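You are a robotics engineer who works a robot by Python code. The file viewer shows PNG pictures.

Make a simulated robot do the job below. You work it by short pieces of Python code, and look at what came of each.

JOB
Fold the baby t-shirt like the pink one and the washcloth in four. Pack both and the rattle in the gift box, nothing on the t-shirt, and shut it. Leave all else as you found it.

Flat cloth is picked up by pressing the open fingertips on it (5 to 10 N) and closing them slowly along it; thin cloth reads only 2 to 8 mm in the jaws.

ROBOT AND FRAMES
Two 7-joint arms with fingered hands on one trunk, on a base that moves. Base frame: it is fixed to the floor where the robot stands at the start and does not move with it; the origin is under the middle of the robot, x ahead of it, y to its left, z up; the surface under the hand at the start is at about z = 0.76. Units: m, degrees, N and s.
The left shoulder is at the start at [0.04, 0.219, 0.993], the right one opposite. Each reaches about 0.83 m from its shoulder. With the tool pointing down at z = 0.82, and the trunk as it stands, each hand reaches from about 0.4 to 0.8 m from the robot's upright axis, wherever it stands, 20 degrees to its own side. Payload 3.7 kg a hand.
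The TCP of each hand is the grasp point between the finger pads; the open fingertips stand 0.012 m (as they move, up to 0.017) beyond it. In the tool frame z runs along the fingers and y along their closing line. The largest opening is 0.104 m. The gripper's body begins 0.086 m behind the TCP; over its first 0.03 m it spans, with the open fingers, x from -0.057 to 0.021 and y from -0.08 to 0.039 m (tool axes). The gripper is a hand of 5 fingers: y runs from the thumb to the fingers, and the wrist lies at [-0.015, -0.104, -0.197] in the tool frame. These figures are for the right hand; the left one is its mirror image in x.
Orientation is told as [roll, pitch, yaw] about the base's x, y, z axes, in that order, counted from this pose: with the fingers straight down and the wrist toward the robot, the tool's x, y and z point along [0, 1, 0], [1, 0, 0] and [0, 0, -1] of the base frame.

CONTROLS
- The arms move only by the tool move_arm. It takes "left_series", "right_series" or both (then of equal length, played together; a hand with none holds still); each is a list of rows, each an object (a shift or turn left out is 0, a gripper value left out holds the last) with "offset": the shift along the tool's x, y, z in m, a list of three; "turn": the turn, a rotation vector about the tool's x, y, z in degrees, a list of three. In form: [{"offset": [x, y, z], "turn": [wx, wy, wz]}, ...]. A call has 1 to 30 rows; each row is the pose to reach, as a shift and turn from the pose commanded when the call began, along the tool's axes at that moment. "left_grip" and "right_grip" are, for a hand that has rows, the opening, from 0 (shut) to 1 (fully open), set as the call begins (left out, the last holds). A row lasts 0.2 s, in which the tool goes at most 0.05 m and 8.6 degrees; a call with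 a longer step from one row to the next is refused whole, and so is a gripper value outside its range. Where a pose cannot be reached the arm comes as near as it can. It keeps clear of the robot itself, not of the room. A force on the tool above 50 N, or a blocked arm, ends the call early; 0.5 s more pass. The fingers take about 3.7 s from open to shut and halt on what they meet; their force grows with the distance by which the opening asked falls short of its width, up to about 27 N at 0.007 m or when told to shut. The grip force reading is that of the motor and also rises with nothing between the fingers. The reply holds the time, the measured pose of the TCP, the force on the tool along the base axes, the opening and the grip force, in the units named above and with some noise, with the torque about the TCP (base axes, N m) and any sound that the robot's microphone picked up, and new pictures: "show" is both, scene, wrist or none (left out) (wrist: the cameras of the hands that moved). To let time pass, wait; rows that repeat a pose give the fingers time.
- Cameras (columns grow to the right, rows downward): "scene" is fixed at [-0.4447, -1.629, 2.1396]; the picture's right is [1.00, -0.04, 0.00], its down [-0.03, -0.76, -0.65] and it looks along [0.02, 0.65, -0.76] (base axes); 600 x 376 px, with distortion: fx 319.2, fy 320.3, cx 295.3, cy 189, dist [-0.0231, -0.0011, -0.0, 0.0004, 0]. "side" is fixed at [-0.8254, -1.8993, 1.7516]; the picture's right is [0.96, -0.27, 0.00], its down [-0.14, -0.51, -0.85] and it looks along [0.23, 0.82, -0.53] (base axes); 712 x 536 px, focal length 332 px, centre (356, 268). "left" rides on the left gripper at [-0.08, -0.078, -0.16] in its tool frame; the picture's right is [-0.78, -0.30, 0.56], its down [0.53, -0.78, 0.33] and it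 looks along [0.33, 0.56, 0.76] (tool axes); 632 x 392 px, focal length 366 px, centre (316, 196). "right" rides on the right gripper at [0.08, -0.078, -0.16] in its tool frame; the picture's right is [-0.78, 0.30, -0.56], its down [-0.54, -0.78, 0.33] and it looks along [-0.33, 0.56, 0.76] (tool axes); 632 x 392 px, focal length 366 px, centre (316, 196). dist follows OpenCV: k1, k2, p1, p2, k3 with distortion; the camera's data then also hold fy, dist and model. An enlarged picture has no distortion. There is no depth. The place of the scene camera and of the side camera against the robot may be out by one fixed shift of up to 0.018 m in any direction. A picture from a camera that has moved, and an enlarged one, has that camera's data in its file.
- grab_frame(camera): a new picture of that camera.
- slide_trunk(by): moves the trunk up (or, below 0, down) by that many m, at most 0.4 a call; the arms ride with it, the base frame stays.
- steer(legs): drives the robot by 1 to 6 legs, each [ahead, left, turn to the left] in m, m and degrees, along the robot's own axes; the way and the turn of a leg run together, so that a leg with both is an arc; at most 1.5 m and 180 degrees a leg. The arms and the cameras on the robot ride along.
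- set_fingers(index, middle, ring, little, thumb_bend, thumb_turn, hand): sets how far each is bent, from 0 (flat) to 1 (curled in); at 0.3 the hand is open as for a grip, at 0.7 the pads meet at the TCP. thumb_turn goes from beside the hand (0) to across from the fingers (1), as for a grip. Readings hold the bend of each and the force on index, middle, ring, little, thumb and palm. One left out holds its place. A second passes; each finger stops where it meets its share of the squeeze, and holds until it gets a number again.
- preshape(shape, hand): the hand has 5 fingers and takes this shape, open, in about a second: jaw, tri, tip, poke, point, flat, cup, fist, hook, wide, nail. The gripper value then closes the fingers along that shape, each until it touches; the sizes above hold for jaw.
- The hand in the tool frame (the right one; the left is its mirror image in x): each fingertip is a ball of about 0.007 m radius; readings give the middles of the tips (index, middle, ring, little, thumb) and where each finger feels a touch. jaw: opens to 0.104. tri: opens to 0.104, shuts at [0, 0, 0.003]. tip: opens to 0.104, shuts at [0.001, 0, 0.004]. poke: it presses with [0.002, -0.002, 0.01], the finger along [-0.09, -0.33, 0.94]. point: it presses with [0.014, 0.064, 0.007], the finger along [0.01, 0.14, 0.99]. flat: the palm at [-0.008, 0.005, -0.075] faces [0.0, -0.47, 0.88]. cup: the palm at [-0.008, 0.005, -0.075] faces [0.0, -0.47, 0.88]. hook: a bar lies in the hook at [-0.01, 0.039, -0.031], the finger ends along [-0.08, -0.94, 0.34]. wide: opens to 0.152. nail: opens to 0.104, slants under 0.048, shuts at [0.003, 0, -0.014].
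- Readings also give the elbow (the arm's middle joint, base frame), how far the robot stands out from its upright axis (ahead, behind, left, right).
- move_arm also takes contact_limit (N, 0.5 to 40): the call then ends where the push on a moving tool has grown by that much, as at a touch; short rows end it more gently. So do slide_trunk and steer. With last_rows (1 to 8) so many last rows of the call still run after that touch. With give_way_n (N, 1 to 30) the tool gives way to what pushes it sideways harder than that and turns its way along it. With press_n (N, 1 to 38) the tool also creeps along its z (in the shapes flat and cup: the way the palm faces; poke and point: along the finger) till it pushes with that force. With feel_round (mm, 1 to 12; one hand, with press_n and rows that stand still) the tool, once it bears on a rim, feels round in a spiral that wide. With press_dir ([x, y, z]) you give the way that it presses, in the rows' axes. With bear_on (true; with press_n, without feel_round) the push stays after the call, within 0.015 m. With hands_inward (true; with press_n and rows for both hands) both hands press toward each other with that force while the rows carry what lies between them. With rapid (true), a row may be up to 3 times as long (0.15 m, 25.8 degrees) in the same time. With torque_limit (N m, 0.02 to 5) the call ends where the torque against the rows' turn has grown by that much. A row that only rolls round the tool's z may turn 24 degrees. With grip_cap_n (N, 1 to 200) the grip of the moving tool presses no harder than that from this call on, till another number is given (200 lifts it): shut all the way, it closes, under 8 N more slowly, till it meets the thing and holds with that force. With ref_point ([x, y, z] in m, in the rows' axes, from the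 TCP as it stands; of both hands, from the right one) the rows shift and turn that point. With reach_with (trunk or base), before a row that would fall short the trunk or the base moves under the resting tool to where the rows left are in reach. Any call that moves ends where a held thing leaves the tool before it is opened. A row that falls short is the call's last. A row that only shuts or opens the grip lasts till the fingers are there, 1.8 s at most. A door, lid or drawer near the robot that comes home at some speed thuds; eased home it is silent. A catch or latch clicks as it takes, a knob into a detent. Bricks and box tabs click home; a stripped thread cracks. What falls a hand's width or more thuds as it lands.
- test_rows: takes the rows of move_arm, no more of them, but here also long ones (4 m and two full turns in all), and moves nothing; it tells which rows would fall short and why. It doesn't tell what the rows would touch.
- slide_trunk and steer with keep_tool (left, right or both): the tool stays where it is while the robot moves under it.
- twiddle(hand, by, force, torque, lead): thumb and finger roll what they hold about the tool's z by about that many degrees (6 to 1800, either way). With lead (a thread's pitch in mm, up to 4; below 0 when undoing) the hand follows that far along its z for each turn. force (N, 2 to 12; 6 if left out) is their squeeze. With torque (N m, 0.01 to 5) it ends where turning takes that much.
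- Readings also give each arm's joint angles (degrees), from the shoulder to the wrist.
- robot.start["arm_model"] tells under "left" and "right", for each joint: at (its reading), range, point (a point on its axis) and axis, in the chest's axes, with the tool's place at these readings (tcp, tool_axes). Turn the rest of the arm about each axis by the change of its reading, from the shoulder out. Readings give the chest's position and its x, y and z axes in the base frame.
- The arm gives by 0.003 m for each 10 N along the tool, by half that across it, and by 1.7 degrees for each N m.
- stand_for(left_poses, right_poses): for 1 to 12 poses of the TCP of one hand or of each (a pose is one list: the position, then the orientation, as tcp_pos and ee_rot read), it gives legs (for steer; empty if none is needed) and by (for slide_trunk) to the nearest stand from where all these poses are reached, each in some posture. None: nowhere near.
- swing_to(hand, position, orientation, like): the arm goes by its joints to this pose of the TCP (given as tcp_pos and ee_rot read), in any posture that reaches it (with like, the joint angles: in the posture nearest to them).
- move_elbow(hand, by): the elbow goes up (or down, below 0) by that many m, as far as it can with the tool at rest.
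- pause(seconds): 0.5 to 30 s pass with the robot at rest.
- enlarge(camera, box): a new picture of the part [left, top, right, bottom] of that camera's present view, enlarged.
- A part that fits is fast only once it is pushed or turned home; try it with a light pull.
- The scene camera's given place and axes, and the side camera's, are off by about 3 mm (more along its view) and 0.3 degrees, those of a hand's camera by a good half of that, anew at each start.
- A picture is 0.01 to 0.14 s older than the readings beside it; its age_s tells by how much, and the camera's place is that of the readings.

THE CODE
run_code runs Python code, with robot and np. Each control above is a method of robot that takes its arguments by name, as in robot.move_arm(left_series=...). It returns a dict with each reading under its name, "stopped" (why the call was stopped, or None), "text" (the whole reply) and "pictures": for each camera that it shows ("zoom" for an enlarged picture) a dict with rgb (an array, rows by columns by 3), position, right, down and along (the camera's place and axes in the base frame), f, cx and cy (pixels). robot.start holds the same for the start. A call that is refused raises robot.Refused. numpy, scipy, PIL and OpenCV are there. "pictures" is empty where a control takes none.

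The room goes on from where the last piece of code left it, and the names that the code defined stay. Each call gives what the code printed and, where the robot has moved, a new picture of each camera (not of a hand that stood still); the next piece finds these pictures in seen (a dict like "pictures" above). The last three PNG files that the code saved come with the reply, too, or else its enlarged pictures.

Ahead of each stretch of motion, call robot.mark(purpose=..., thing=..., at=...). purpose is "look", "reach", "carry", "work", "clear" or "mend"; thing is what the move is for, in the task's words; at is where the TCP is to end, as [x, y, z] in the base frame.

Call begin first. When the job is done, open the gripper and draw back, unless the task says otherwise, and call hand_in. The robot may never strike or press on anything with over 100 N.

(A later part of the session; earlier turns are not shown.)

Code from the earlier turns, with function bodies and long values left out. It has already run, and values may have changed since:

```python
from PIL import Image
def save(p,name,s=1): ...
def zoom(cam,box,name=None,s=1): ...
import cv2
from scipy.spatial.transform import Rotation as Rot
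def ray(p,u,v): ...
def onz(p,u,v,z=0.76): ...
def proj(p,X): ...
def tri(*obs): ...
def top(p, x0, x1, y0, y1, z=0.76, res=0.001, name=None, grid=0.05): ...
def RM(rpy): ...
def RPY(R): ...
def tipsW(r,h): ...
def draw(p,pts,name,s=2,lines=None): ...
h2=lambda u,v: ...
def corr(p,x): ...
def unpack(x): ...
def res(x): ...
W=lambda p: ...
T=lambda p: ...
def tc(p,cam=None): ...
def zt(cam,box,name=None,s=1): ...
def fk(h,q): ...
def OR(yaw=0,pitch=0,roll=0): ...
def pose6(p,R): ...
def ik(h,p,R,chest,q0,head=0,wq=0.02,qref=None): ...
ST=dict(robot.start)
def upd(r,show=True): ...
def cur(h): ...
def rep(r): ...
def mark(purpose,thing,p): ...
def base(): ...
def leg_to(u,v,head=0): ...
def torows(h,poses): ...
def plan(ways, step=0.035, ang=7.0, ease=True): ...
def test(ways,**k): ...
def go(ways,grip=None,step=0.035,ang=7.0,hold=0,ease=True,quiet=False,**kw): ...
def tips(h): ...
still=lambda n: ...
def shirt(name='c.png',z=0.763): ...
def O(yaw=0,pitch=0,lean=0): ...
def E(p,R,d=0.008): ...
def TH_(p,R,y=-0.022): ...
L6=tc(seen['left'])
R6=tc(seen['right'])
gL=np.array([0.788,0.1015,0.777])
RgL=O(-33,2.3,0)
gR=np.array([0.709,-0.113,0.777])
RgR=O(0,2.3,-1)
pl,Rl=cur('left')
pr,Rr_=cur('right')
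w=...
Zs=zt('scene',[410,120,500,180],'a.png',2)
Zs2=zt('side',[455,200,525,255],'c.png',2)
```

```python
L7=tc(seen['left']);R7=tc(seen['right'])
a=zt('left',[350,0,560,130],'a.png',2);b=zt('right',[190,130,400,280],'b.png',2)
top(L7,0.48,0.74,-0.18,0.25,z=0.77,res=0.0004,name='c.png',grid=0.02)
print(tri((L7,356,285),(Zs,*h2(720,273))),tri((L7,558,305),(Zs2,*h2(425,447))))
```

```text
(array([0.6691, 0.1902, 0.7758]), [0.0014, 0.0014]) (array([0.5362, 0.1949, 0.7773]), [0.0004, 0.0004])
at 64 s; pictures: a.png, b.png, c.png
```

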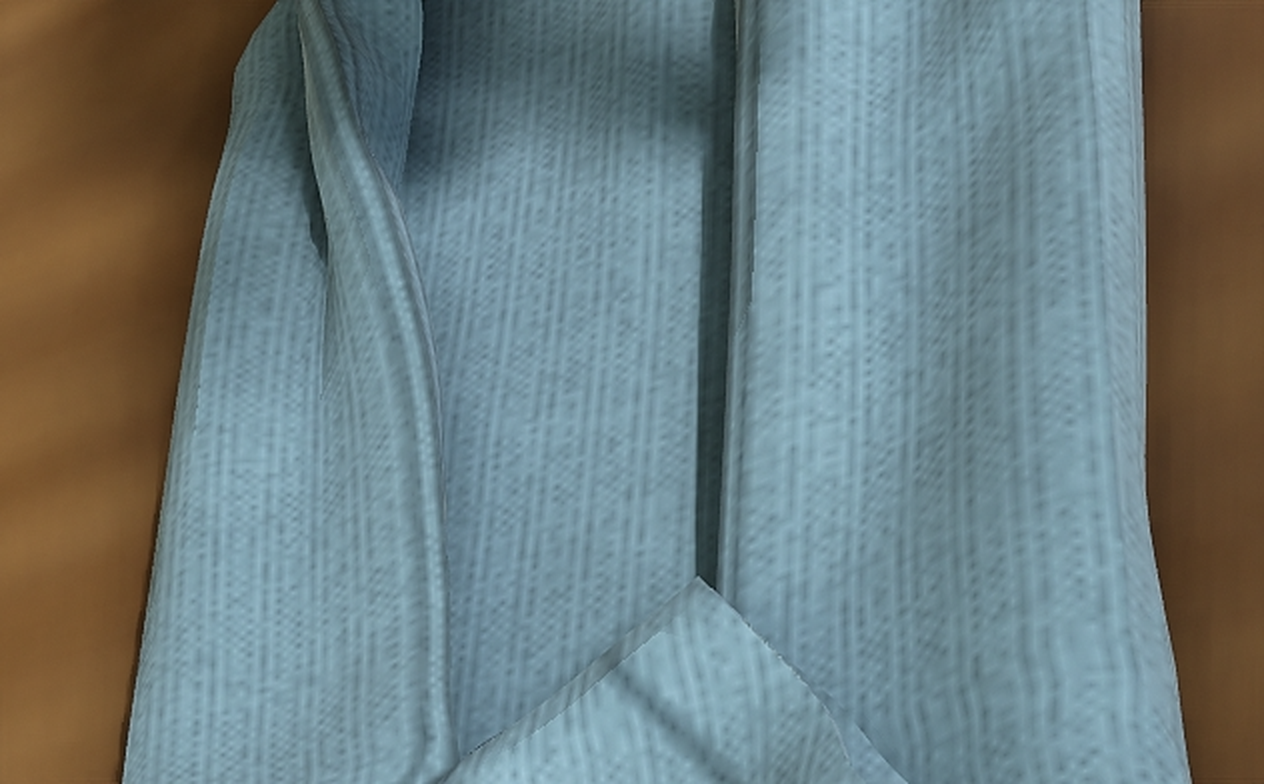

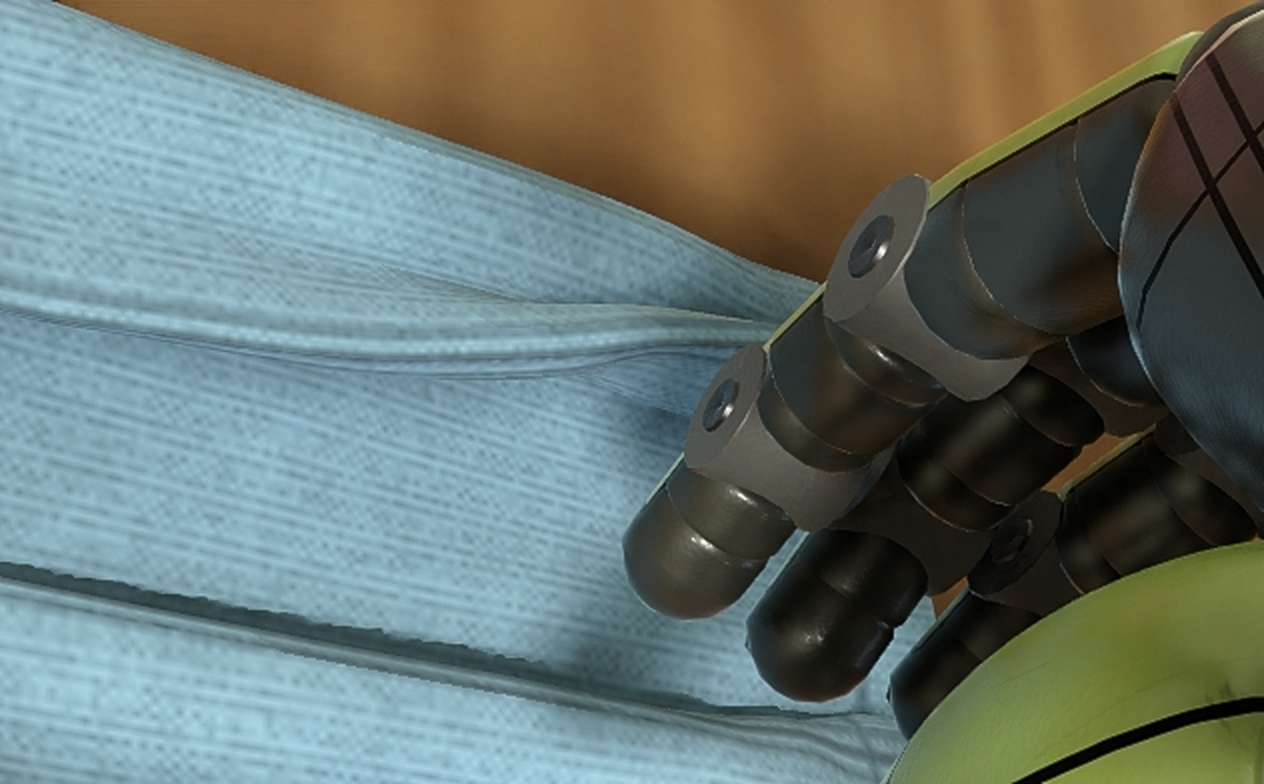

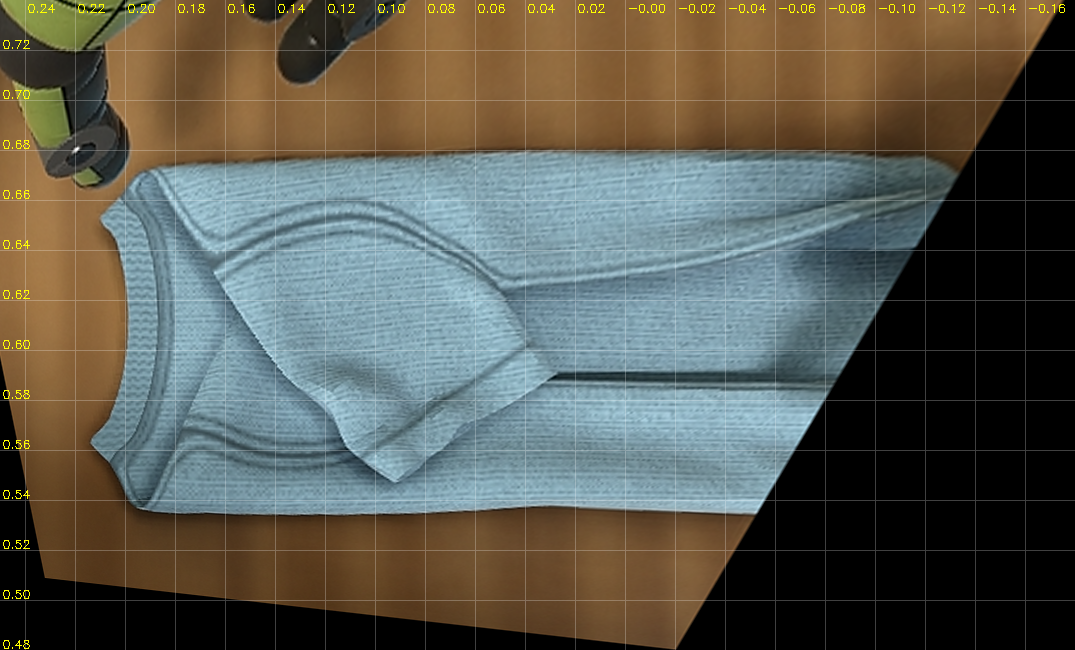

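```python
Rs=O(0,18,-2)
FI=lambda p,R:(np.array(p,float)-R@np.array([0,0.027,0.004]),R)
w={'right':[([0.63,-0.085,0.835],O(-5,10,-3)),FI([0.69,-0.103,0.803],Rs),FI([0.682,-0.104,0.785],Rs),FI([0.645,-0.104,0.783],Rs),FI([0.612,-0.104,0.782],Rs),([0.565,-0.085,0.815],O(-8,12,0)),([0.53,0.0,0.85],O(-25,0,4))]}
st=[0.035,0.025,0.008,0.01,0.01,0.02,0.035]
if test(w,step=st):
    mark('mend','baby t-shirt',w['right'][4][0])
    go(w,step=st,grip=0.38)
Zs=zt('scene',[410,120,500,180],'a.png',2)
Zs2=zt('side',[455,200,525,255],'c.png',2)
```

```text
21 rows: ['every row is in reach']
t 68.5 stopped: None
  left [0.6302 0.2003 0.8712] rpy [ -0.1  -5.7 -60. ] F [ 0.2 -0.   0.5] open 0.0401 gf 0.1 ff [0.0, 0.1, 0.0, 0.0, 0.0, 0.1] 
     q [ 59.  51. -70.  96.  87. -47. -25.] elb [0.349 0.495 1.079]
  right [0.5319 0.001  0.8513] rpy [  4.4  -0.1 -25.1] F [-0.3 -0.5 -0.3] open 0.0371 gf 0.1 ff [0.0, 0.1, 0.0, 0.0, 0.1, 0.1] 
     q [  20.    4.  -47.  118.  -18. -112.   65.] elb [ 0.287 -0.188  0.891]
  > right joints allow a turn about the tool's z of: [10.0, -280.0]
at 69 s; pictures: scene, right, side, a.png, c.png
```

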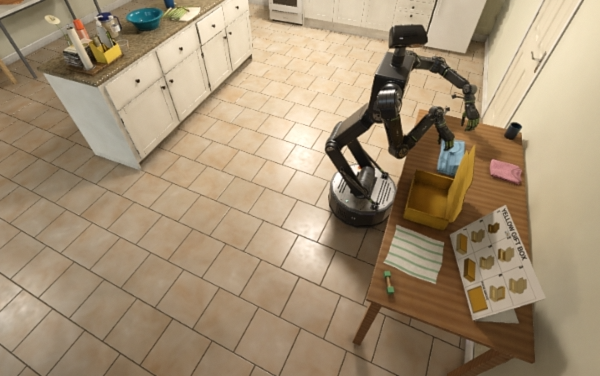

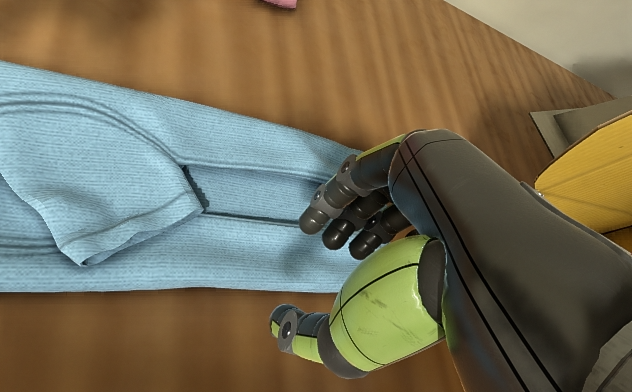

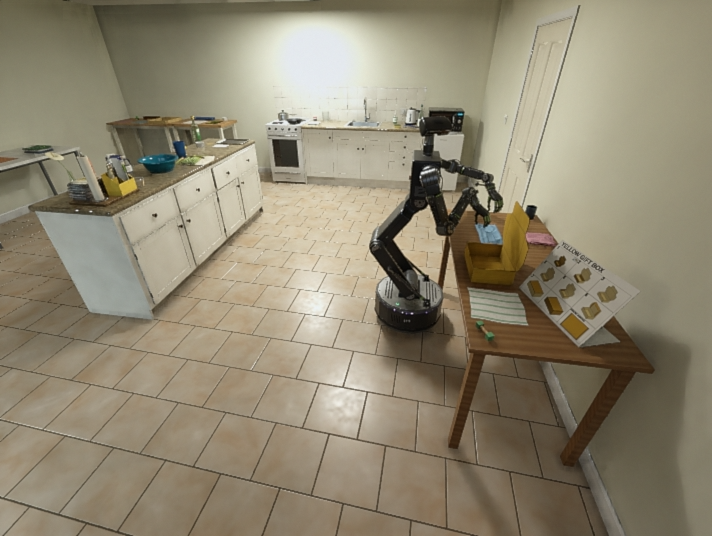

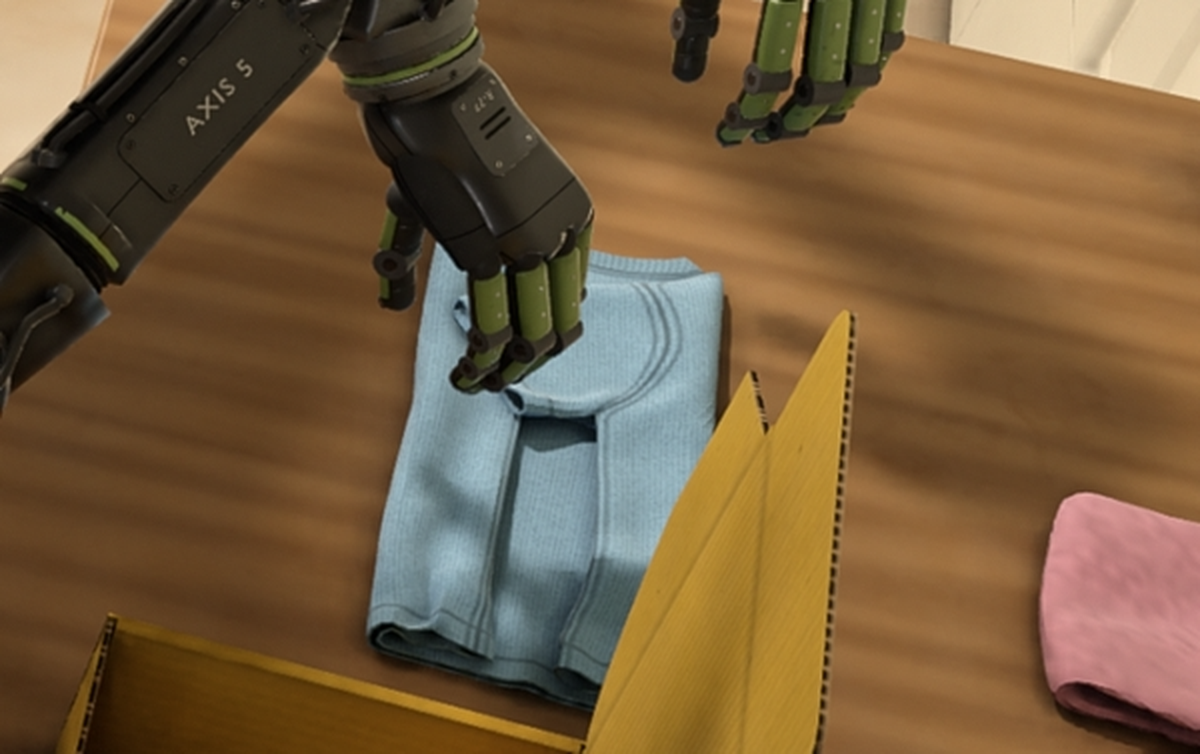

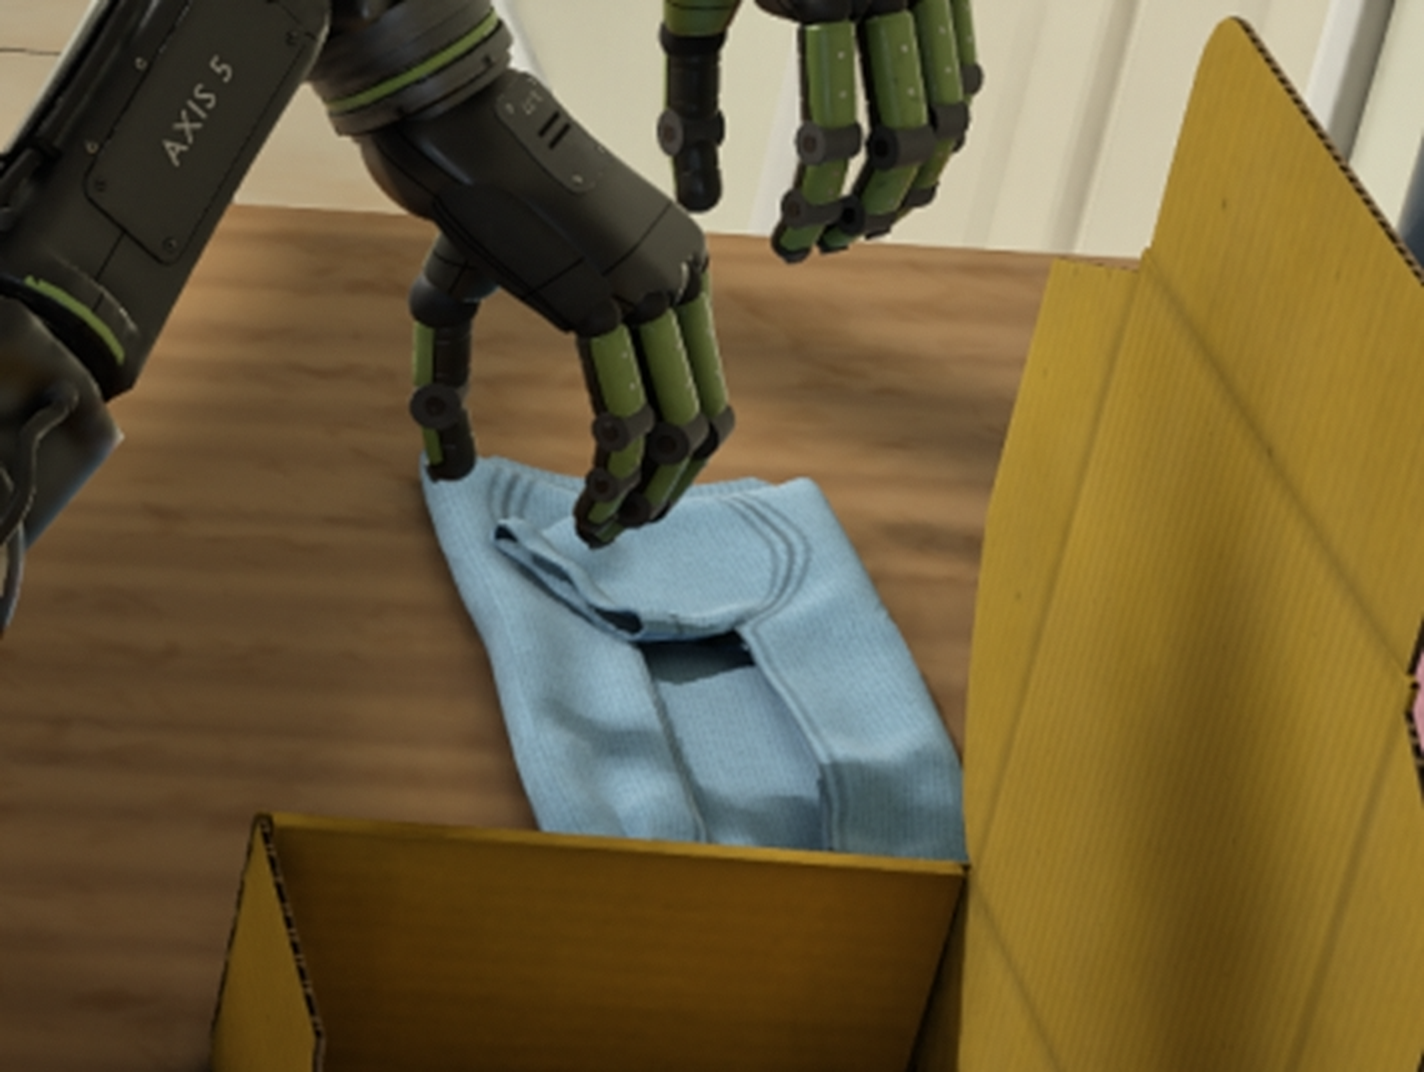

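```python
def spheres(h,op=0.04):
    o=op/2+0.007
    S=[(x,o,z,0.008) for x,z in((.006,.004),(-.011,.004),(-.027,0),(-.042,-.012))]
    S+=[(x,0.033+op*.3,z,0.011) for x,z in((.011,-.032),(-.009,-.03),(-.028,-.033),(-.046,-.043))]
    S+=[(x,0.027,-0.073,0.013) for x in(.011,-.009,-.028,-.045)]
    S+=[(0,-o,.003,.009),(0.003,-o-.006,-.025,.012),(0.005,-0.025-op*.15,-.055,.013),(0.006,-.03,-.08,.018)]
    S+=[(0,-0.003,-.098,.022),(-.035,-0.003,-.098,.022),(-.015,-.035,-.118,.036),(-.015,-.062,-.142,.042),(-.015,-.104,-.197,.058),(.084,-.085,-.169,.025)]
    S=np.array(S)
    if h=='left':S[:,0]*=-1
    return S
def hs(h,p,R,op=0.04):
    S=spheres(h,op);return np.array(p)+S[:,:3]@R.T,S[:,3]
def gap(PL,PR,op=0.04):
    a,ra=hs('left',*PL,op);b,rb=hs('right',*PR,op)
    D=np.linalg.norm(a[:,None]-b[None],axis=2)-ra[:,None]-rb[None];i,j=np.unravel_index(D.argmin(),D.shape);return round(D.min(),3),int(i),int(j)
print('earlier',gap(([0.5773,0.11,0.796],O(-2,-38)),([0.65,-0.114,0.78],O(0,-38,-1))),gap(([0.52,0.123,0.84],O(0,24,-4)),([0.513,-0.108,0.80],O(0,20,-5))))
for yl,ll,yr,lr in[(-90,15,-90,15),(-100,10,-62,10),(-100,12,-70,12),(-95,12,-65,12),(-105,10,-70,10),(-100,15,-75,15)]:
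    print(yl,ll,yr,lr,gap(([0.657,0.183,0.774],O(yl,-5,-ll)),([0.553,0.186,0.774],O(yr,-5,lr))),gap(([0.66,-0.09,0.79],O(yl,38,-ll-6)),([0.553,-0.09,0.79],O(yr,38,lr+6)),0.02))
def chain(h,poses,chest,head,q0):
    q=np.array(q0,float);out=[]
    for p,R in poses:
        q,e,pts=ik(h,p,R,np.array(chest),q,head);out.append((q,e,pts))
    return out
PLs=[([0.657,0.183,0.774],O(-98,-5,-12)),([0.659,0.05,0.89],O(-95,15,-16)),([0.66,-0.09,0.795],O(-92,38,-20))]
PRs=[([0.553,0.186,0.774],O(-68,-5,12)),([0.553,0.05,0.89],O(-76,15,16)),([0.553,-0.09,0.795],O(-84,38,20))]
print([gap(a,b,0.0) for a,b in zip(PLs,PRs)])
for ch,hd in[((0.17,0.15,1.182),-30),((0.15,0.2,1.182),-35),((0.2,0.12,1.182),-25),((0.12,0.2,1.182),-45)]:
    print(ch,hd)
    for h,PP in(('left',PLs),('right',PRs)):
        for q,e,pts in chain(h,[cur(h)]+PP,ch,hd,ST[h+'_joint angles']): print('  ',h,q.round(),round(e,1),pts[3].round(2))
print(robot.stand_for(left_poses=[pose6(*x) for x in PLs],right_poses=[pose6(*x) for x in PRs])['text'])
Zl=tc(zoom('side',[320,140,520,345],'a.png',2),'side');print('leg foot',onz(Zl,*h2(813,803),0))
```

```text
earlier (np.float64(0.048), 21, 21) (np.float64(0.034), 21, 21)
-90 15 -90 15 (np.float64(-0.025), 21, 21) (np.float64(0.033), 21, 21)
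-100 10 -62 10 (np.float64(0.016), 21, 21) (np.float64(-0.019), 21, 21)
-100 12 -70 12 (np.float64(0.012), 21, 21) (np.float64(-0.005), 21, 21)
-95 12 -65 12 (np.float64(0.013), 21, 21) (np.float64(-0.004), 21, 21)
-105 10 -70 10 (np.float64(0.01), 21, 21) (np.float64(-0.021), 21, 21)
-100 15 -75 15 (np.float64(0.02), 21, 21) (np.float64(0.018), 21, 21)
[(np.float64(0.012), 21, 21), (np.float64(0.01), 21, 21), (np.float64(0.021), 21, 21)]
(0.17, 0.15, 1.182) -30
   left [ 46.  86. -74. 130.  48. -32.  31.] 0.0 [0.5  0.58 1.16]
   left [ 32.  60. -52.  87. 109. -58. -61.] 0.0 [0.54 0.5  1.04]
   left [ 64.  38. -64.  81.  92. -83. -24.] 0.0 [0.61 0.36 1.07]
   left [ 72. -12. -76.   8.  83. -82. -44.] 26.5 [0.53 0.1  1.09]
   right [ 24.   2. -54. 115.  -6. -99.  51.] 0.0 [ 0.22 -0.12  0.9 ]
   right [  33.  -22.  -90.   75.   -8. -107.  126.] 25.7 [ 0.3  -0.02  0.94]
   right [  57.   -1.  -78.  104.   31. -114.  135.] 0.0 [ 0.34 -0.17  1.02]
   right [ 44.  28. -65. 100.  43. -77. 115.] 0.0 [ 0.21 -0.28  0.98]
(0.15, 0.2, 1.182) -35
   left [ 43.  83. -69. 128.  44. -36.  38.] 0.0 [0.53 0.59 1.14]
   left [ 30.  57. -46.  84. 105. -59. -57.] 0.0 [0.54 0.51 1.03]
   left [ 63.  35. -59.  74.  89. -84. -25.] 0.0 [0.61 0.35 1.07]
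   left [ 73.  -9. -72.   8.  81. -78. -43.] 44.5 [0.51 0.13 1.1 ]
   right [ 28.   2. -51. 108.   1. -93.  45.] 0.0 [ 0.19 -0.09  0.91]
   right [  36.  -22.  -90.   73.   -5. -104.  122.] 16.6 [0.28 0.01 0.95]
   right [  45.   -5.  -63.   99.   14. -114.  110.] 0.0 [ 0.27 -0.09  0.97]
   right [ 35.  13. -42.  87.  34. -85.  90.] 0.0 [ 0.18 -0.16  0.94]
(0.2, 0.12, 1.182) -25
   left [ 46.  86. -74. 133.  48. -31.  28.] 0.0 [0.49 0.58 1.16]
   left [ 34.  60. -55.  90. 109. -58. -62.] 0.0 [0.54 0.5  1.04]
   left [ 64.  37. -66.  88.  92. -82. -22.] 0.0 [0.62 0.36 1.07]
   left [ 71. -17. -79.   8.  85. -85. -44.] 13.0 [0.54 0.09 1.09]
   right [  19.    5.  -57.  122.  -11. -105.   56.] 0.0 [ 0.24 -0.15  0.89]
   right [  29.  -22.  -90.   77.  -11. -113.  129.] 24.7 [ 0.33 -0.03  0.93]
   right [   7.  -22.  -48.  113.  -38. -114.   82.] 9.2 [0.25 0.   0.9 ]
   right [   5.  -11.  -11.  111.   -1. -100.   69.] 0.0 [ 0.21 -0.06  0.87]
(0.12, 0.2, 1.182) -45
   left [ 62.  98. -93. 128.  43. -26.  42.] 0.1 [0.51 0.57 1.19]
   left [ 33.  73. -61.  84. 128. -47. -70.] 0.1 [0.56 0.49 1.1 ]
   left [ 68.  52. -72.  78. 101. -75. -27.] 0.0 [0.61 0.36 1.11]
   left [ 73.   3. -82.   8.  94. -80. -45.] 33.5 [0.52 0.11 1.09]
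   right [ 33.  -9. -54.  93.   2. -87.  40.] 0.0 [ 0.17 -0.06  0.93]
   right [ 32. -22. -90.  74. -10. -90. 115.] 49.6 [0.2  0.01 0.94]
   right [  46.  -19.  -63.   82.   10. -105.  101.] 0.0 [ 0.23 -0.05  0.98]
   right [ 42.  -4. -43.  66.  30. -81.  81.] 0.0 [ 0.18 -0.11  0.96]
legs: None
by: None
leg foot [0.3983 0.3908 0.    ]
at 69 s; pictures: scene, side, a.png
```

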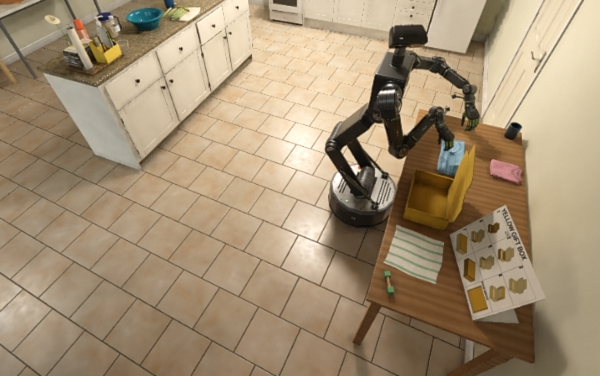

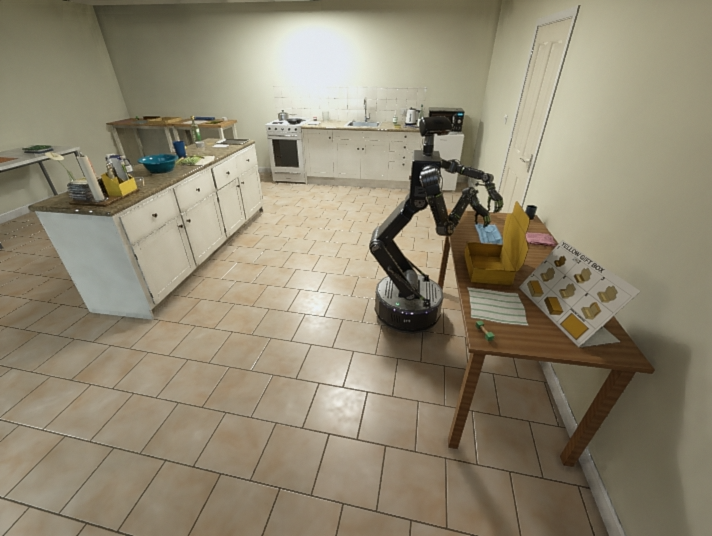

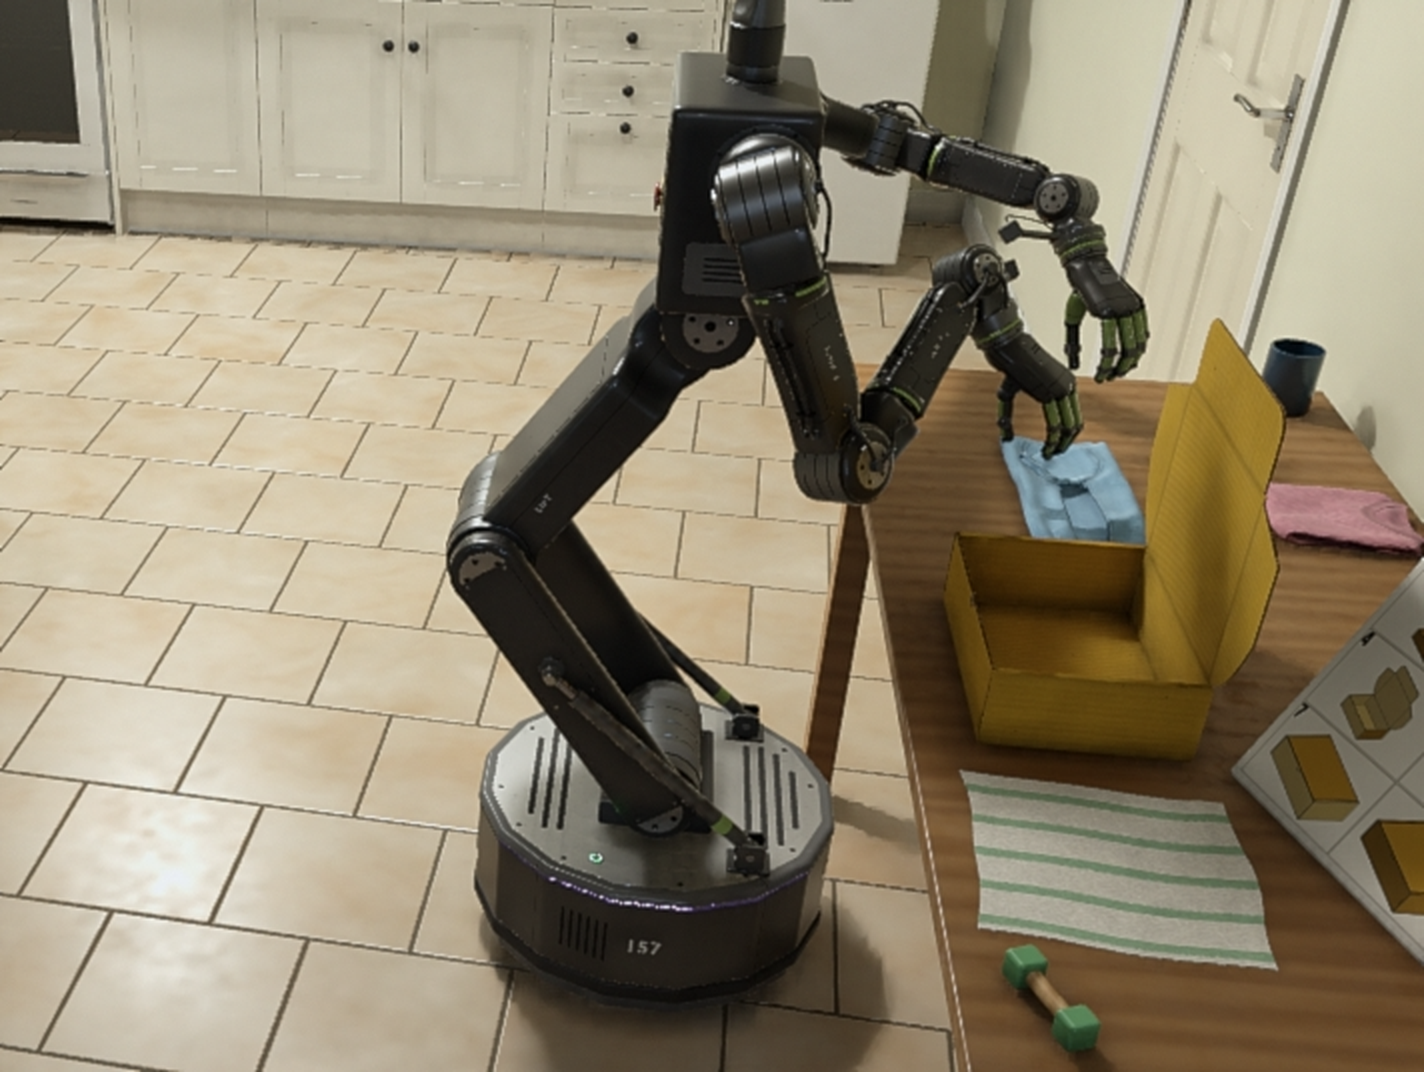

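```python
RX=lambda a:Rot.from_euler('x',a,degrees=True).as_matrix()
RY=lambda a:Rot.from_euler('y',a,degrees=True).as_matrix()
RZ=lambda a:Rot.from_euler('z',a,degrees=True).as_matrix()
for yl,ll,yr,lr in[(-90,10,-35,5),(-95,8,-40,4),(-100,8,-45,5),(-95,10,-45,6),(-100,5,-35,3)]:
    print(yl,ll,yr,lr,gap(([0.657,0.183,0.774],O(yl,-4,-ll)),([0.551,0.184,0.774],O(yr,-3,lr))))
RL0=O(-97,-4,-8);RR0=O(-42,-3,5)
PLs=[([0.657,0.183,0.774],RL0),([0.657,0.15,0.85],RX(8)@RL0),([0.657,0.05,0.89],RX(20)@RL0),([0.657,-0.09,0.80],RX(40)@RL0)]
PRs=[([0.551,0.184,0.774],RR0),([0.551,0.15,0.85],RX(8)@RR0),([0.551,0.05,0.89],RX(20)@RR0),([0.551,-0.09,0.80],RX(40)@RR0)]
print([gap(a,b,0.0) for a,b in zip(PLs,PRs)])
for ch,hd in[((0.17,0.12,1.182),-20),((0.16,0.12,1.182),-30),((0.2,0.12,1.182),-15),((0.18,0.14,1.2),-25)]:
    print(ch,hd)
    for h,PP in(('left',PLs),('right',PRs)):
        for q,e,pts in chain(h,[cur(h)]+PP,ch,hd,ST[h+'_joint angles']): print('  ',h,q.round(),round(e,1),pts[3].round(2))
print(robot.stand_for(left_poses=[pose6(*x) for x in PLs],right_poses=[pose6(*x) for x in PRs])['text'])
```

```text
-90 10 -35 5 (np.float64(0.04), 21, 21)
-95 8 -40 4 (np.float64(0.031), 21, 21)
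-100 8 -45 5 (np.float64(0.031), 21, 21)
-95 10 -45 6 (np.float64(0.031), 21, 21)
-100 5 -35 3 (np.float64(0.034), 4, 4)
[(np.float64(0.032), 21, 21), (np.float64(0.032), 21, 21), (np.float64(0.032), 21, 21), (np.float64(0.032), 21, 21)]
(0.17, 0.12, 1.182) -20
   left [ 46.  76. -68. 124.  61. -37.  13.] 0.0 [0.46 0.57 1.12]
   left [ 40.  51. -56.  83. 103. -62. -63.] 0.0 [0.5  0.49 1.03]
   left [ 52.  49. -59.  91.  94. -72. -42.] 0.0 [0.53 0.47 1.05]
   left [ 66.  29. -67.  81.  86. -83. -25.] 0.0 [0.58 0.35 1.07]
   left [ 72. -21. -77.   8.  76. -79. -43.] 15.2 [0.5 0.1 1.1]
   right [  20.    5.  -53.  120.  -10. -105.   56.] 0.0 [ 0.24 -0.15  0.89]
   right [  24.  -22.  -75.   75.  -23. -103.   94.] 0.0 [ 0.29 -0.01  0.92]
   right [  26.  -16.  -68.   96.  -18. -111.   87.] 0.0 [ 0.3  -0.04  0.92]
   right [  24.   -3.  -50.  117.   -4. -111.   79.] 0.0 [ 0.28 -0.12  0.9 ]
   right [  9.  15. -20. 111.  27. -80.  62.] 0.0 [ 0.17 -0.19  0.88]
(0.16, 0.12, 1.182) -30
   left [ 51.  91. -80. 128.  56. -26.  22.] 0.0 [0.47 0.56 1.18]
   left [ 36.  67. -60.  89. 114. -52. -67.] 0.0 [0.53 0.49 1.07]
   left [ 49.  65. -62.  98. 101. -63. -43.] 0.0 [0.55 0.47 1.09]
   left [ 66.  45. -69.  90.  90. -78. -22.] 0.0 [0.6  0.36 1.09]
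   left [ 71.  -4. -80.  23.  81. -83. -34.] 0.1 [0.54 0.11 1.08]
   right [  24.   -2.  -57.  111.   -8. -100.   53.] 0.0 [ 0.22 -0.13  0.9 ]
   right [ 34. -22. -90.  76.  -6. -97. 102.] 18.9 [ 0.29 -0.05  0.95]
   right [  39.  -20.  -80.   88.   -0. -107.   97.] 0.0 [ 0.31 -0.07  0.96]
   right [  39.   -3.  -64.  108.   11. -104.   91.] 0.0 [ 0.28 -0.16  0.94]
   right [ 27.  20. -44. 100.  36. -71.  72.] 0.0 [ 0.17 -0.24  0.92]
(0.2, 0.12, 1.182) -15
   left [ 44.  70. -65. 126.  58. -42.  14.] 0.0 [0.46 0.58 1.1 ]
   left [ 40.  47. -57.  86.  98. -64. -59.] 0.0 [0.5  0.49 1.01]
   left [ 52.  43. -59.  94.  91. -73. -39.] 0.0 [0.54 0.47 1.04]
   left [ 65.  23. -67.  83.  83. -84. -23.] 0.0 [0.59 0.36 1.06]
   left [ 72. -22. -90.  18.  87. -78. -36.] 15.5 [0.52 0.12 1.09]
   right [  16.   10.  -52.  128.  -13. -109.   59.] 0.0 [ 0.26 -0.17  0.88]
   right [  14.  -19.  -70.   84.  -35. -105.   90.] 0.0 [ 0.29 -0.    0.9 ]
   right [  16.  -15.  -63.  105.  -30. -113.   81.] 0.0 [ 0.29 -0.03  0.9 ]
   right [  14.   -4.  -45.  127.  -15. -114.   72.] 0.0 [ 0.28 -0.09  0.88]
   right [ -3.  11.  -7. 120.  24. -84.  55.] 0.0 [ 0.17 -0.16  0.87]
(0.18, 0.14, 1.2) -25
   left [ 39.  79. -67. 127.  48. -34.  26.] 0.0 [0.49 0.58 1.14]
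   left [ 32.  54. -52.  87. 101. -57. -61.] 0.0 [0.52 0.5  1.04]
   left [ 44.  53. -55.  96.  91. -68. -39.] 0.0 [0.55 0.48 1.06]
   left [ 61.  32. -63.  86.  82. -82. -22.] 0.0 [0.6  0.36 1.07]
   left [ 70. -18. -74.   8.  74. -78. -40.] 11.6 [0.51 0.1  1.11]
   right [ 20.   7. -54. 118.  -8. -99.  55.] 0.0 [ 0.22 -0.14  0.91]
   right [ 16. -22. -72.  76. -32. -96.  88.] 0.0 [0.26 0.02 0.93]
   right [  17.  -17.  -65.   97.  -26. -104.   79.] 0.0 [ 0.26 -0.01  0.92]
   right [  17.   -6.  -47.  116.   -9. -105.   69.] 0.0 [ 0.24 -0.07  0.91]
   right [  9.   9. -17. 105.  26. -80.  51.] 0.0 [ 0.17 -0.14  0.89]
legs: None
by: None
at 69 s; pictures: scene, side
```

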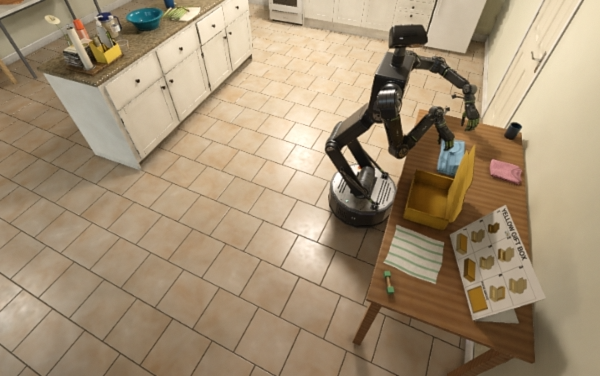

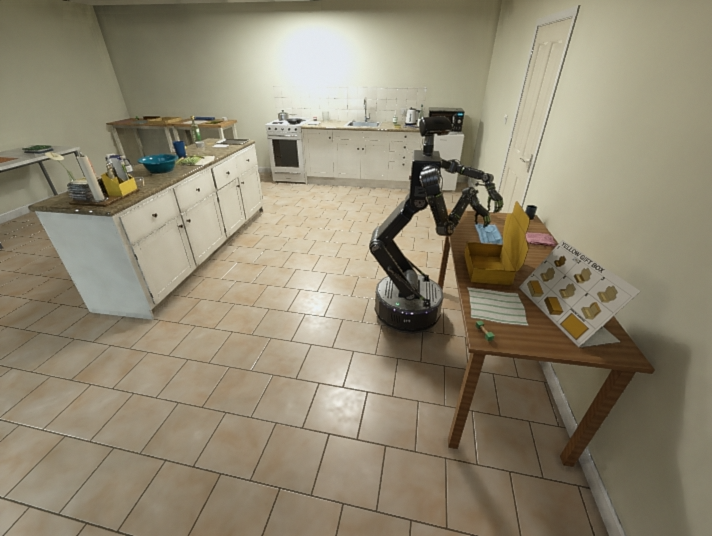

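```python
RL0=O(-97,-4,-9);RR0=O(-45,-3,6)
PLs=[([0.657,0.183,0.774],RL0),([0.657,0.15,0.85],RX(8)@RL0),([0.657,0.10,0.88],RX(18)@RL0),([0.657,0.0,0.88],RX(18)@RL0),([0.657,-0.09,0.80],RX(40)@RL0),([0.657,-0.15,0.83],RX(30)@RL0)]
PRs=[([0.551,0.184,0.774],RR0),([0.551,0.15,0.85],RX(8)@RR0),([0.551,0.10,0.88],RX(18)@RR0),([0.551,0.0,0.88],RX(18)@RR0),([0.551,-0.09,0.80],RX(40)@RR0),([0.551,-0.15,0.83],RX(30)@RR0)]
for ch,hd,sl in[((0.15,0.16,1.182),-8,slice(0,3)),((0.16,0.15,1.182),-12,slice(0,3)),((0.14,0.17,1.182),-12,slice(0,3)),((0.16,0.05,1.182),-12,slice(3,6)),((0.19,0.0,1.182),-15,slice(2,6))]:
    print(ch,hd)
    for h,PP in(('left',PLs),('right',PRs)):
        for q,e,pts in chain(h,[cur(h)]+PP[sl],ch,hd,ST[h+'_joint angles']): print('  ',h,q.round(),round(e,1),pts[3].round(2))
for sl in(slice(0,3),slice(3,6)):
    print(robot.stand_for(left_poses=[pose6(*x) for x in PLs[sl]],right_poses=[pose6(*x) for x in PRs[sl]])['text'])
test({'left':[([0.657,0.19,0.83],RL0),PLs[0]],'right':[([0.55,0.17,0.83],RR0),PRs[0]]})
```

```text
(0.15, 0.16, 1.182) -8
   left [ 54.  48. -68. 109.  63. -49.   5.] 0.0 [0.44 0.57 1.06]
   left [ 51.  24. -58.  60.  94. -73. -67.] 0.0 [0.47 0.45 1.  ]
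   left [ 61.  21. -61.  67.  89. -79. -49.] 0.0 [0.5  0.43 1.04]
   left [ 69.  10. -67.  58.  85. -85. -40.] 0.0 [0.52 0.37 1.08]
   right [  16.   17.  -39.  127.   -6. -105.   57.] 0.0 [ 0.24 -0.15  0.89]
   right [  18.  -13.  -59.   87.  -33. -104.   89.] 0.0 [0.27 0.01 0.9 ]
   right [  19.   -9.  -52.  106.  -27. -112.   81.] 0.0 [ 0.28 -0.01  0.89]
   right [  17.   -4.  -40.  119.  -16. -112.   76.] 0.0 [ 0.27 -0.04  0.89]
(0.16, 0.15, 1.182) -12
   left [ 50.  56. -66. 115.  61. -47.   8.] 0.0 [0.45 0.58 1.07]
   left [ 47.  33. -57.  69.  96. -70. -63.] 0.0 [0.48 0.47 1.  ]
   left [ 57.  30. -60.  76.  90. -78. -45.] 0.0 [0.51 0.45 1.04]
   left [ 66.  19. -65.  70.  85. -84. -35.] 0.0 [0.54 0.38 1.07]
   right [  17.   14.  -44.  125.   -7. -105.   57.] 0.0 [ 0.24 -0.15  0.89]
   right [  18.  -16.  -62.   84.  -33. -103.   90.] 0.0 [0.27 0.01 0.9 ]
   right [  19.  -12.  -55.  104.  -27. -111.   81.] 0.0 [ 0.28 -0.01  0.9 ]
   right [  17.   -7.  -44.  117.  -17. -112.   76.] 0.0 [ 0.27 -0.04  0.89]
(0.14, 0.17, 1.182) -12
   left [ 53.  51. -67. 110.  62. -49.   7.] 0.0 [0.44 0.57 1.06]
   left [ 50.  27. -56.  61.  95. -72. -66.] 0.0 [0.48 0.46 1.  ]
   left [ 60.  24. -60.  68.  89. -79. -48.] 0.0 [0.5  0.44 1.04]
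   left [ 68.  13. -65.  59.  84. -84. -39.] 0.0 [0.52 0.37 1.07]
   right [  19.   15.  -40.  123.   -4. -102.   55.] 0.0 [ 0.23 -0.14  0.9 ]
   right [  20.  -14.  -60.   84.  -31. -101.   88.] 0.0 [0.26 0.02 0.9 ]
   right [  21.  -11.  -52.  103.  -25. -110.   79.] 0.0 [ 0.27 -0.    0.9 ]
   right [  20.   -5.  -40.  115.  -14. -110.   74.] 0.0 [ 0.26 -0.04  0.89]
(0.16, 0.05, 1.182) -12
   left [ 52.  73. -71. 115.  81. -37. -12.] 0.0 [0.39 0.53 1.12]
   left [ 73.  21. -77.  70.  94. -77. -35.] 0.0 [0.55 0.29 1.1 ]
   left [ 72. -22. -88.   8.  87. -80. -48.] 11.0 [0.48 0.07 1.1 ]
   left [ 76. -22. -89.  12.  97. -75. -47.] 15.1 [0.49 0.07 1.11]
   right [  20.   -0.  -55.  116.  -17. -109.   62.] 0.0 [ 0.27 -0.18  0.89]
   right [  17.   -7.  -44.  117.  -18. -111.   75.] 0.0 [ 0.27 -0.14  0.89]
   right [  2.   5. -16. 117.  13. -84.  67.] 0.0 [ 0.18 -0.2   0.87]
   right [  6.  11. -15. 121.  12. -93.  64.] 0.0 [ 0.19 -0.23  0.87]
(0.19, 0.0, 1.182) -15
   left [ 51.  89. -77. 120.  93. -27. -24.] 0.0 [0.39 0.5  1.17]
   left [ 72.  52. -81.  95. 101. -74. -39.] 0.0 [0.54 0.38 1.12]
   left [ 74.  37. -83.  88.  98. -72. -30.] 0.0 [0.58 0.31 1.11]
   left [ 73.   4. -94.  52.  90. -80. -27.] 0.0 [0.58 0.13 1.09]
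   left [ 74.   0. -89.  49.  92. -77. -28.] 0.0 [0.58 0.11 1.1 ]
   right [  19.   -7.  -64.  113.  -23. -112.   66.] 0.0 [ 0.29 -0.19  0.89]
   right [  50.  -15.  -83.   98.   17. -114.  127.] 0.1 [ 0.42 -0.18  0.99]
   right [  50.    3.  -80.  115.   20. -114.  125.] 0.0 [ 0.41 -0.28  0.98]
   right [ 36.  34. -73. 119.  22. -71. 122.] 0.0 [ 0.29 -0.42  0.97]
   right [ 42.  39. -72. 125.  26. -81. 118.] 0.0 [ 0.29 -0.45  1.  ]
legs: [[0.075, 0.0, 0.0]]
by: -0.1
legs: [[0.15, -0.225, 0.0]]
by: 0.0
9 rows: ["right hand would fall short: row 9 (row 9: the arm would meet the robot's body; short by 0.015 m and 0.0 degrees; the last pose is in reach with the trunk moved by -0.05 m; with reach_with the robot looks for a place from which the rows are in reach)"]
at 69 s; pictures: scene, side
```

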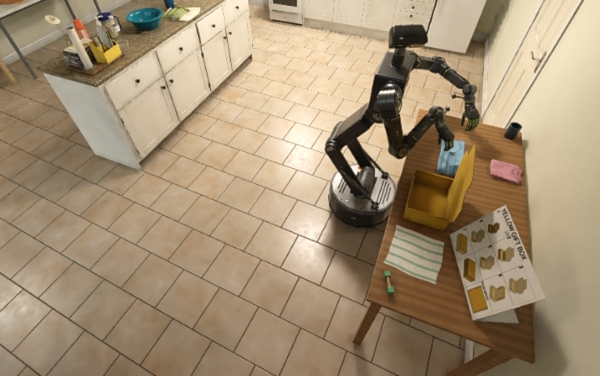

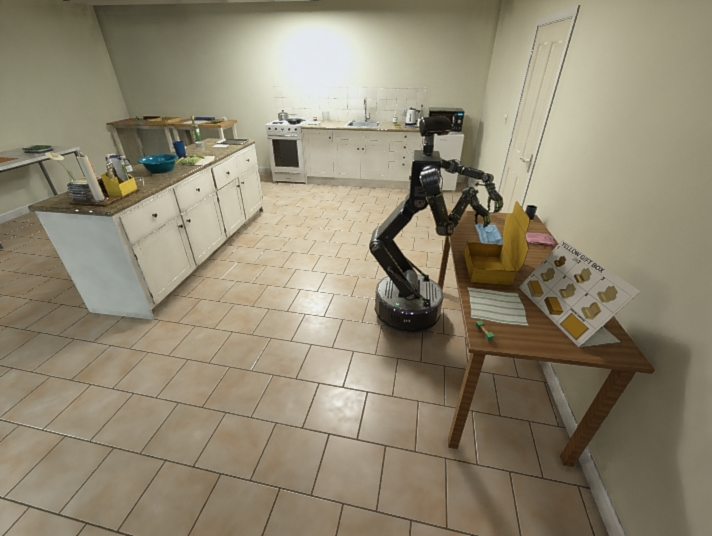

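```python
mark('reach','baby t-shirt',[0.657,0.185,0.775])
upd(robot.steer(legs=[leg_to(0.19,0.11,-8)]),False);print(base(),ST['stopped'])
RL0=O(-97,-4.5,-9);RR0=O(-45,-4,6)
w={'left':[([0.675,0.19,0.845],O(-88,-5,-9)),([0.657,0.187,0.805],RL0)],'right':[([0.555,0.13,0.84],O(-42,-3,6)),([0.551,0.186,0.805],RR0)]}
P=plan(w);print([gap(a,b)[0] for a,b in zip(P['left'],P['right'])])
ok=test({h:v+[(np.array(v[-1][0])-[0,0,.033],v[-1][1])] for h,v in w.items()})
if ok: go(w,grip=0.42)
```

```text
(array([0.1906, 0.1108, 1.1816]), -8.0) None
[np.float64(0.085), np.float64(0.068), np.float64(0.056), np.float64(0.047), np.float64(0.038), np.float64(0.033), np.float64(0.033)]
8 rows: ['every row is in reach']
t 73.5 stopped: None
  left [0.6581 0.1863 0.8057] rpy [ -8.7  -4.4 -96.3] F [0.6 0.2 0. ] open 0.0415 gf 0.2 ff [0.0, 0.0, 0.0, 0.1, 0.1, 0.0] 
     q [ 55.  41. -70.  80. 106. -66. -62.] elb [0.493 0.485 1.045]
  right [0.5493 0.1842 0.8043] rpy [  6.   -4.  -45.2] F [ 0.8 -0.2 -0.2] open 0.0415 gf 0.0 ff [0.0, 0.1, 0.0, 0.0, 0.1, 0.0] 
     q [  58.  -15. -101.   87.   29. -115.  139.] elb [ 0.465 -0.053  1.02 ]
  > left joints allow a turn about the tool's z of: [120.0, -210.0]
  > right joints allow a turn about the tool's z of: [20.0, -200.0]
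at 74 s; pictures: scene, right, left, side
```

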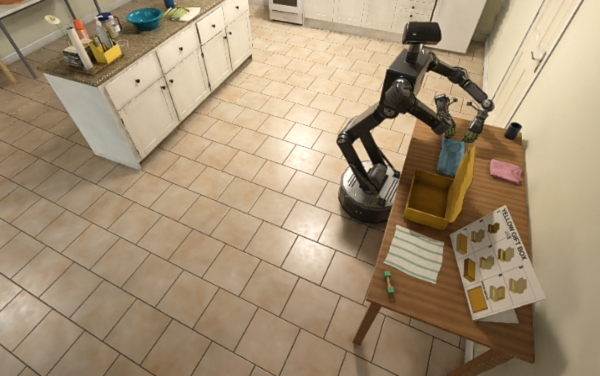

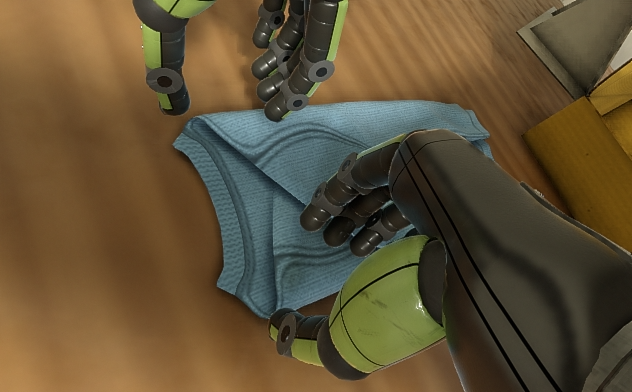

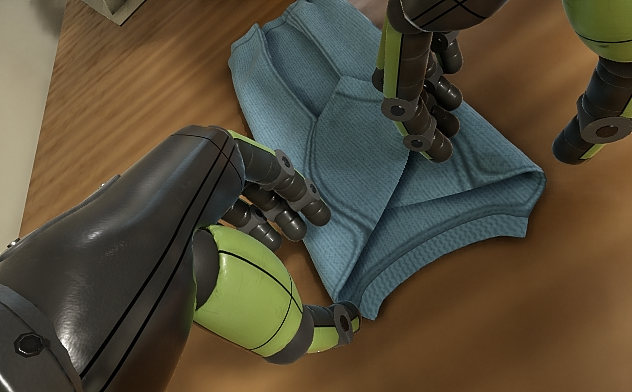

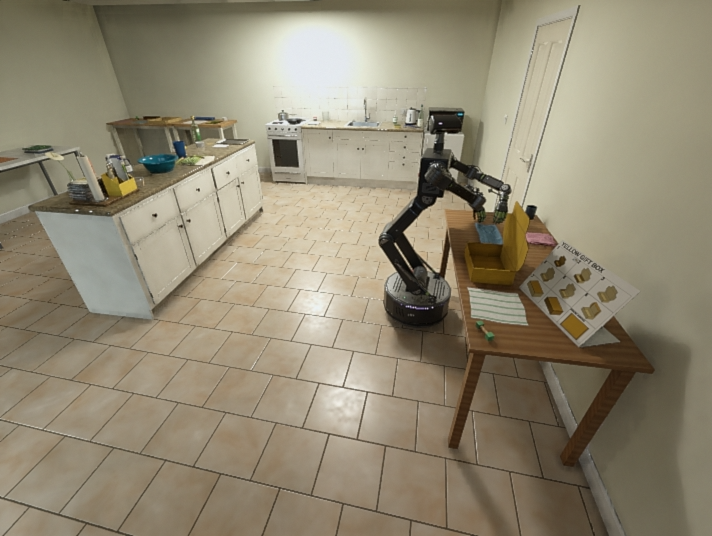

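```python
L8=tc(seen['left']);R8=tc(seen['right'])
print(tri((L8,545,177),(R8,268,318)),tri((L8,527,237),(R8,218,286)),tri((L8,374,320),(R8,173,146)),tri((L8,343,308),(R8,193,119)))
print(tips('left'),tips('right'))
def topm(p,x0,x1,y0,y1,z,res,name,pts,grid=0.02):
    im=top(p,x0,x1,y0,y1,z=z,res=res,grid=grid)
    for X in pts: cv2.circle(im,(int((y1-X[1])/res),int((x1-X[0])/res)),int(0.007/res),(255,0,0),1)
    Image.fromarray(im).save(name)
topm(L8,0.5,0.72,0.08,0.26,0.768,0.00025,'a.png',np.vstack([tips('left'),tips('right')]))
test({'left':[([0.657,0.186,0.773],RL0),([0.657,0.17,0.83],RX(8)@RL0),([0.657,0.13,0.87],RX(16)@RL0)],'right':[([0.55,0.184,0.773],RR0),([0.55,0.17,0.83],RX(8)@RR0),([0.55,0.13,0.87],RX(16)@RR0)]})
```

```text
(array([0.533 , 0.1935, 0.7628]), [0.0027, 0.0027]) (array([0.5609, 0.2138, 0.758 ]), [0.002, 0.002]) (array([0.6561, 0.2098, 0.7573]), [0.0025, 0.0025]) (array([0.6665, 0.1979, 0.7707]), [0.0011, 0.0011])
[[0.6487 0.1596 0.8042]
 [0.6655 0.1561 0.8025]
 [0.682  0.154  0.8039]
 [0.6983 0.1519 0.8132]
 [0.6603 0.2161 0.7997]] [[0.5744 0.1682 0.8031]
 [0.5616 0.1568 0.801 ]
 [0.5498 0.1443 0.8031]
 [0.539  0.1315 0.814 ]
 [0.5293 0.2052 0.7995]]
6 rows: ['every row is in reach']
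at 74 s; pictures: scene, side, a.png
```

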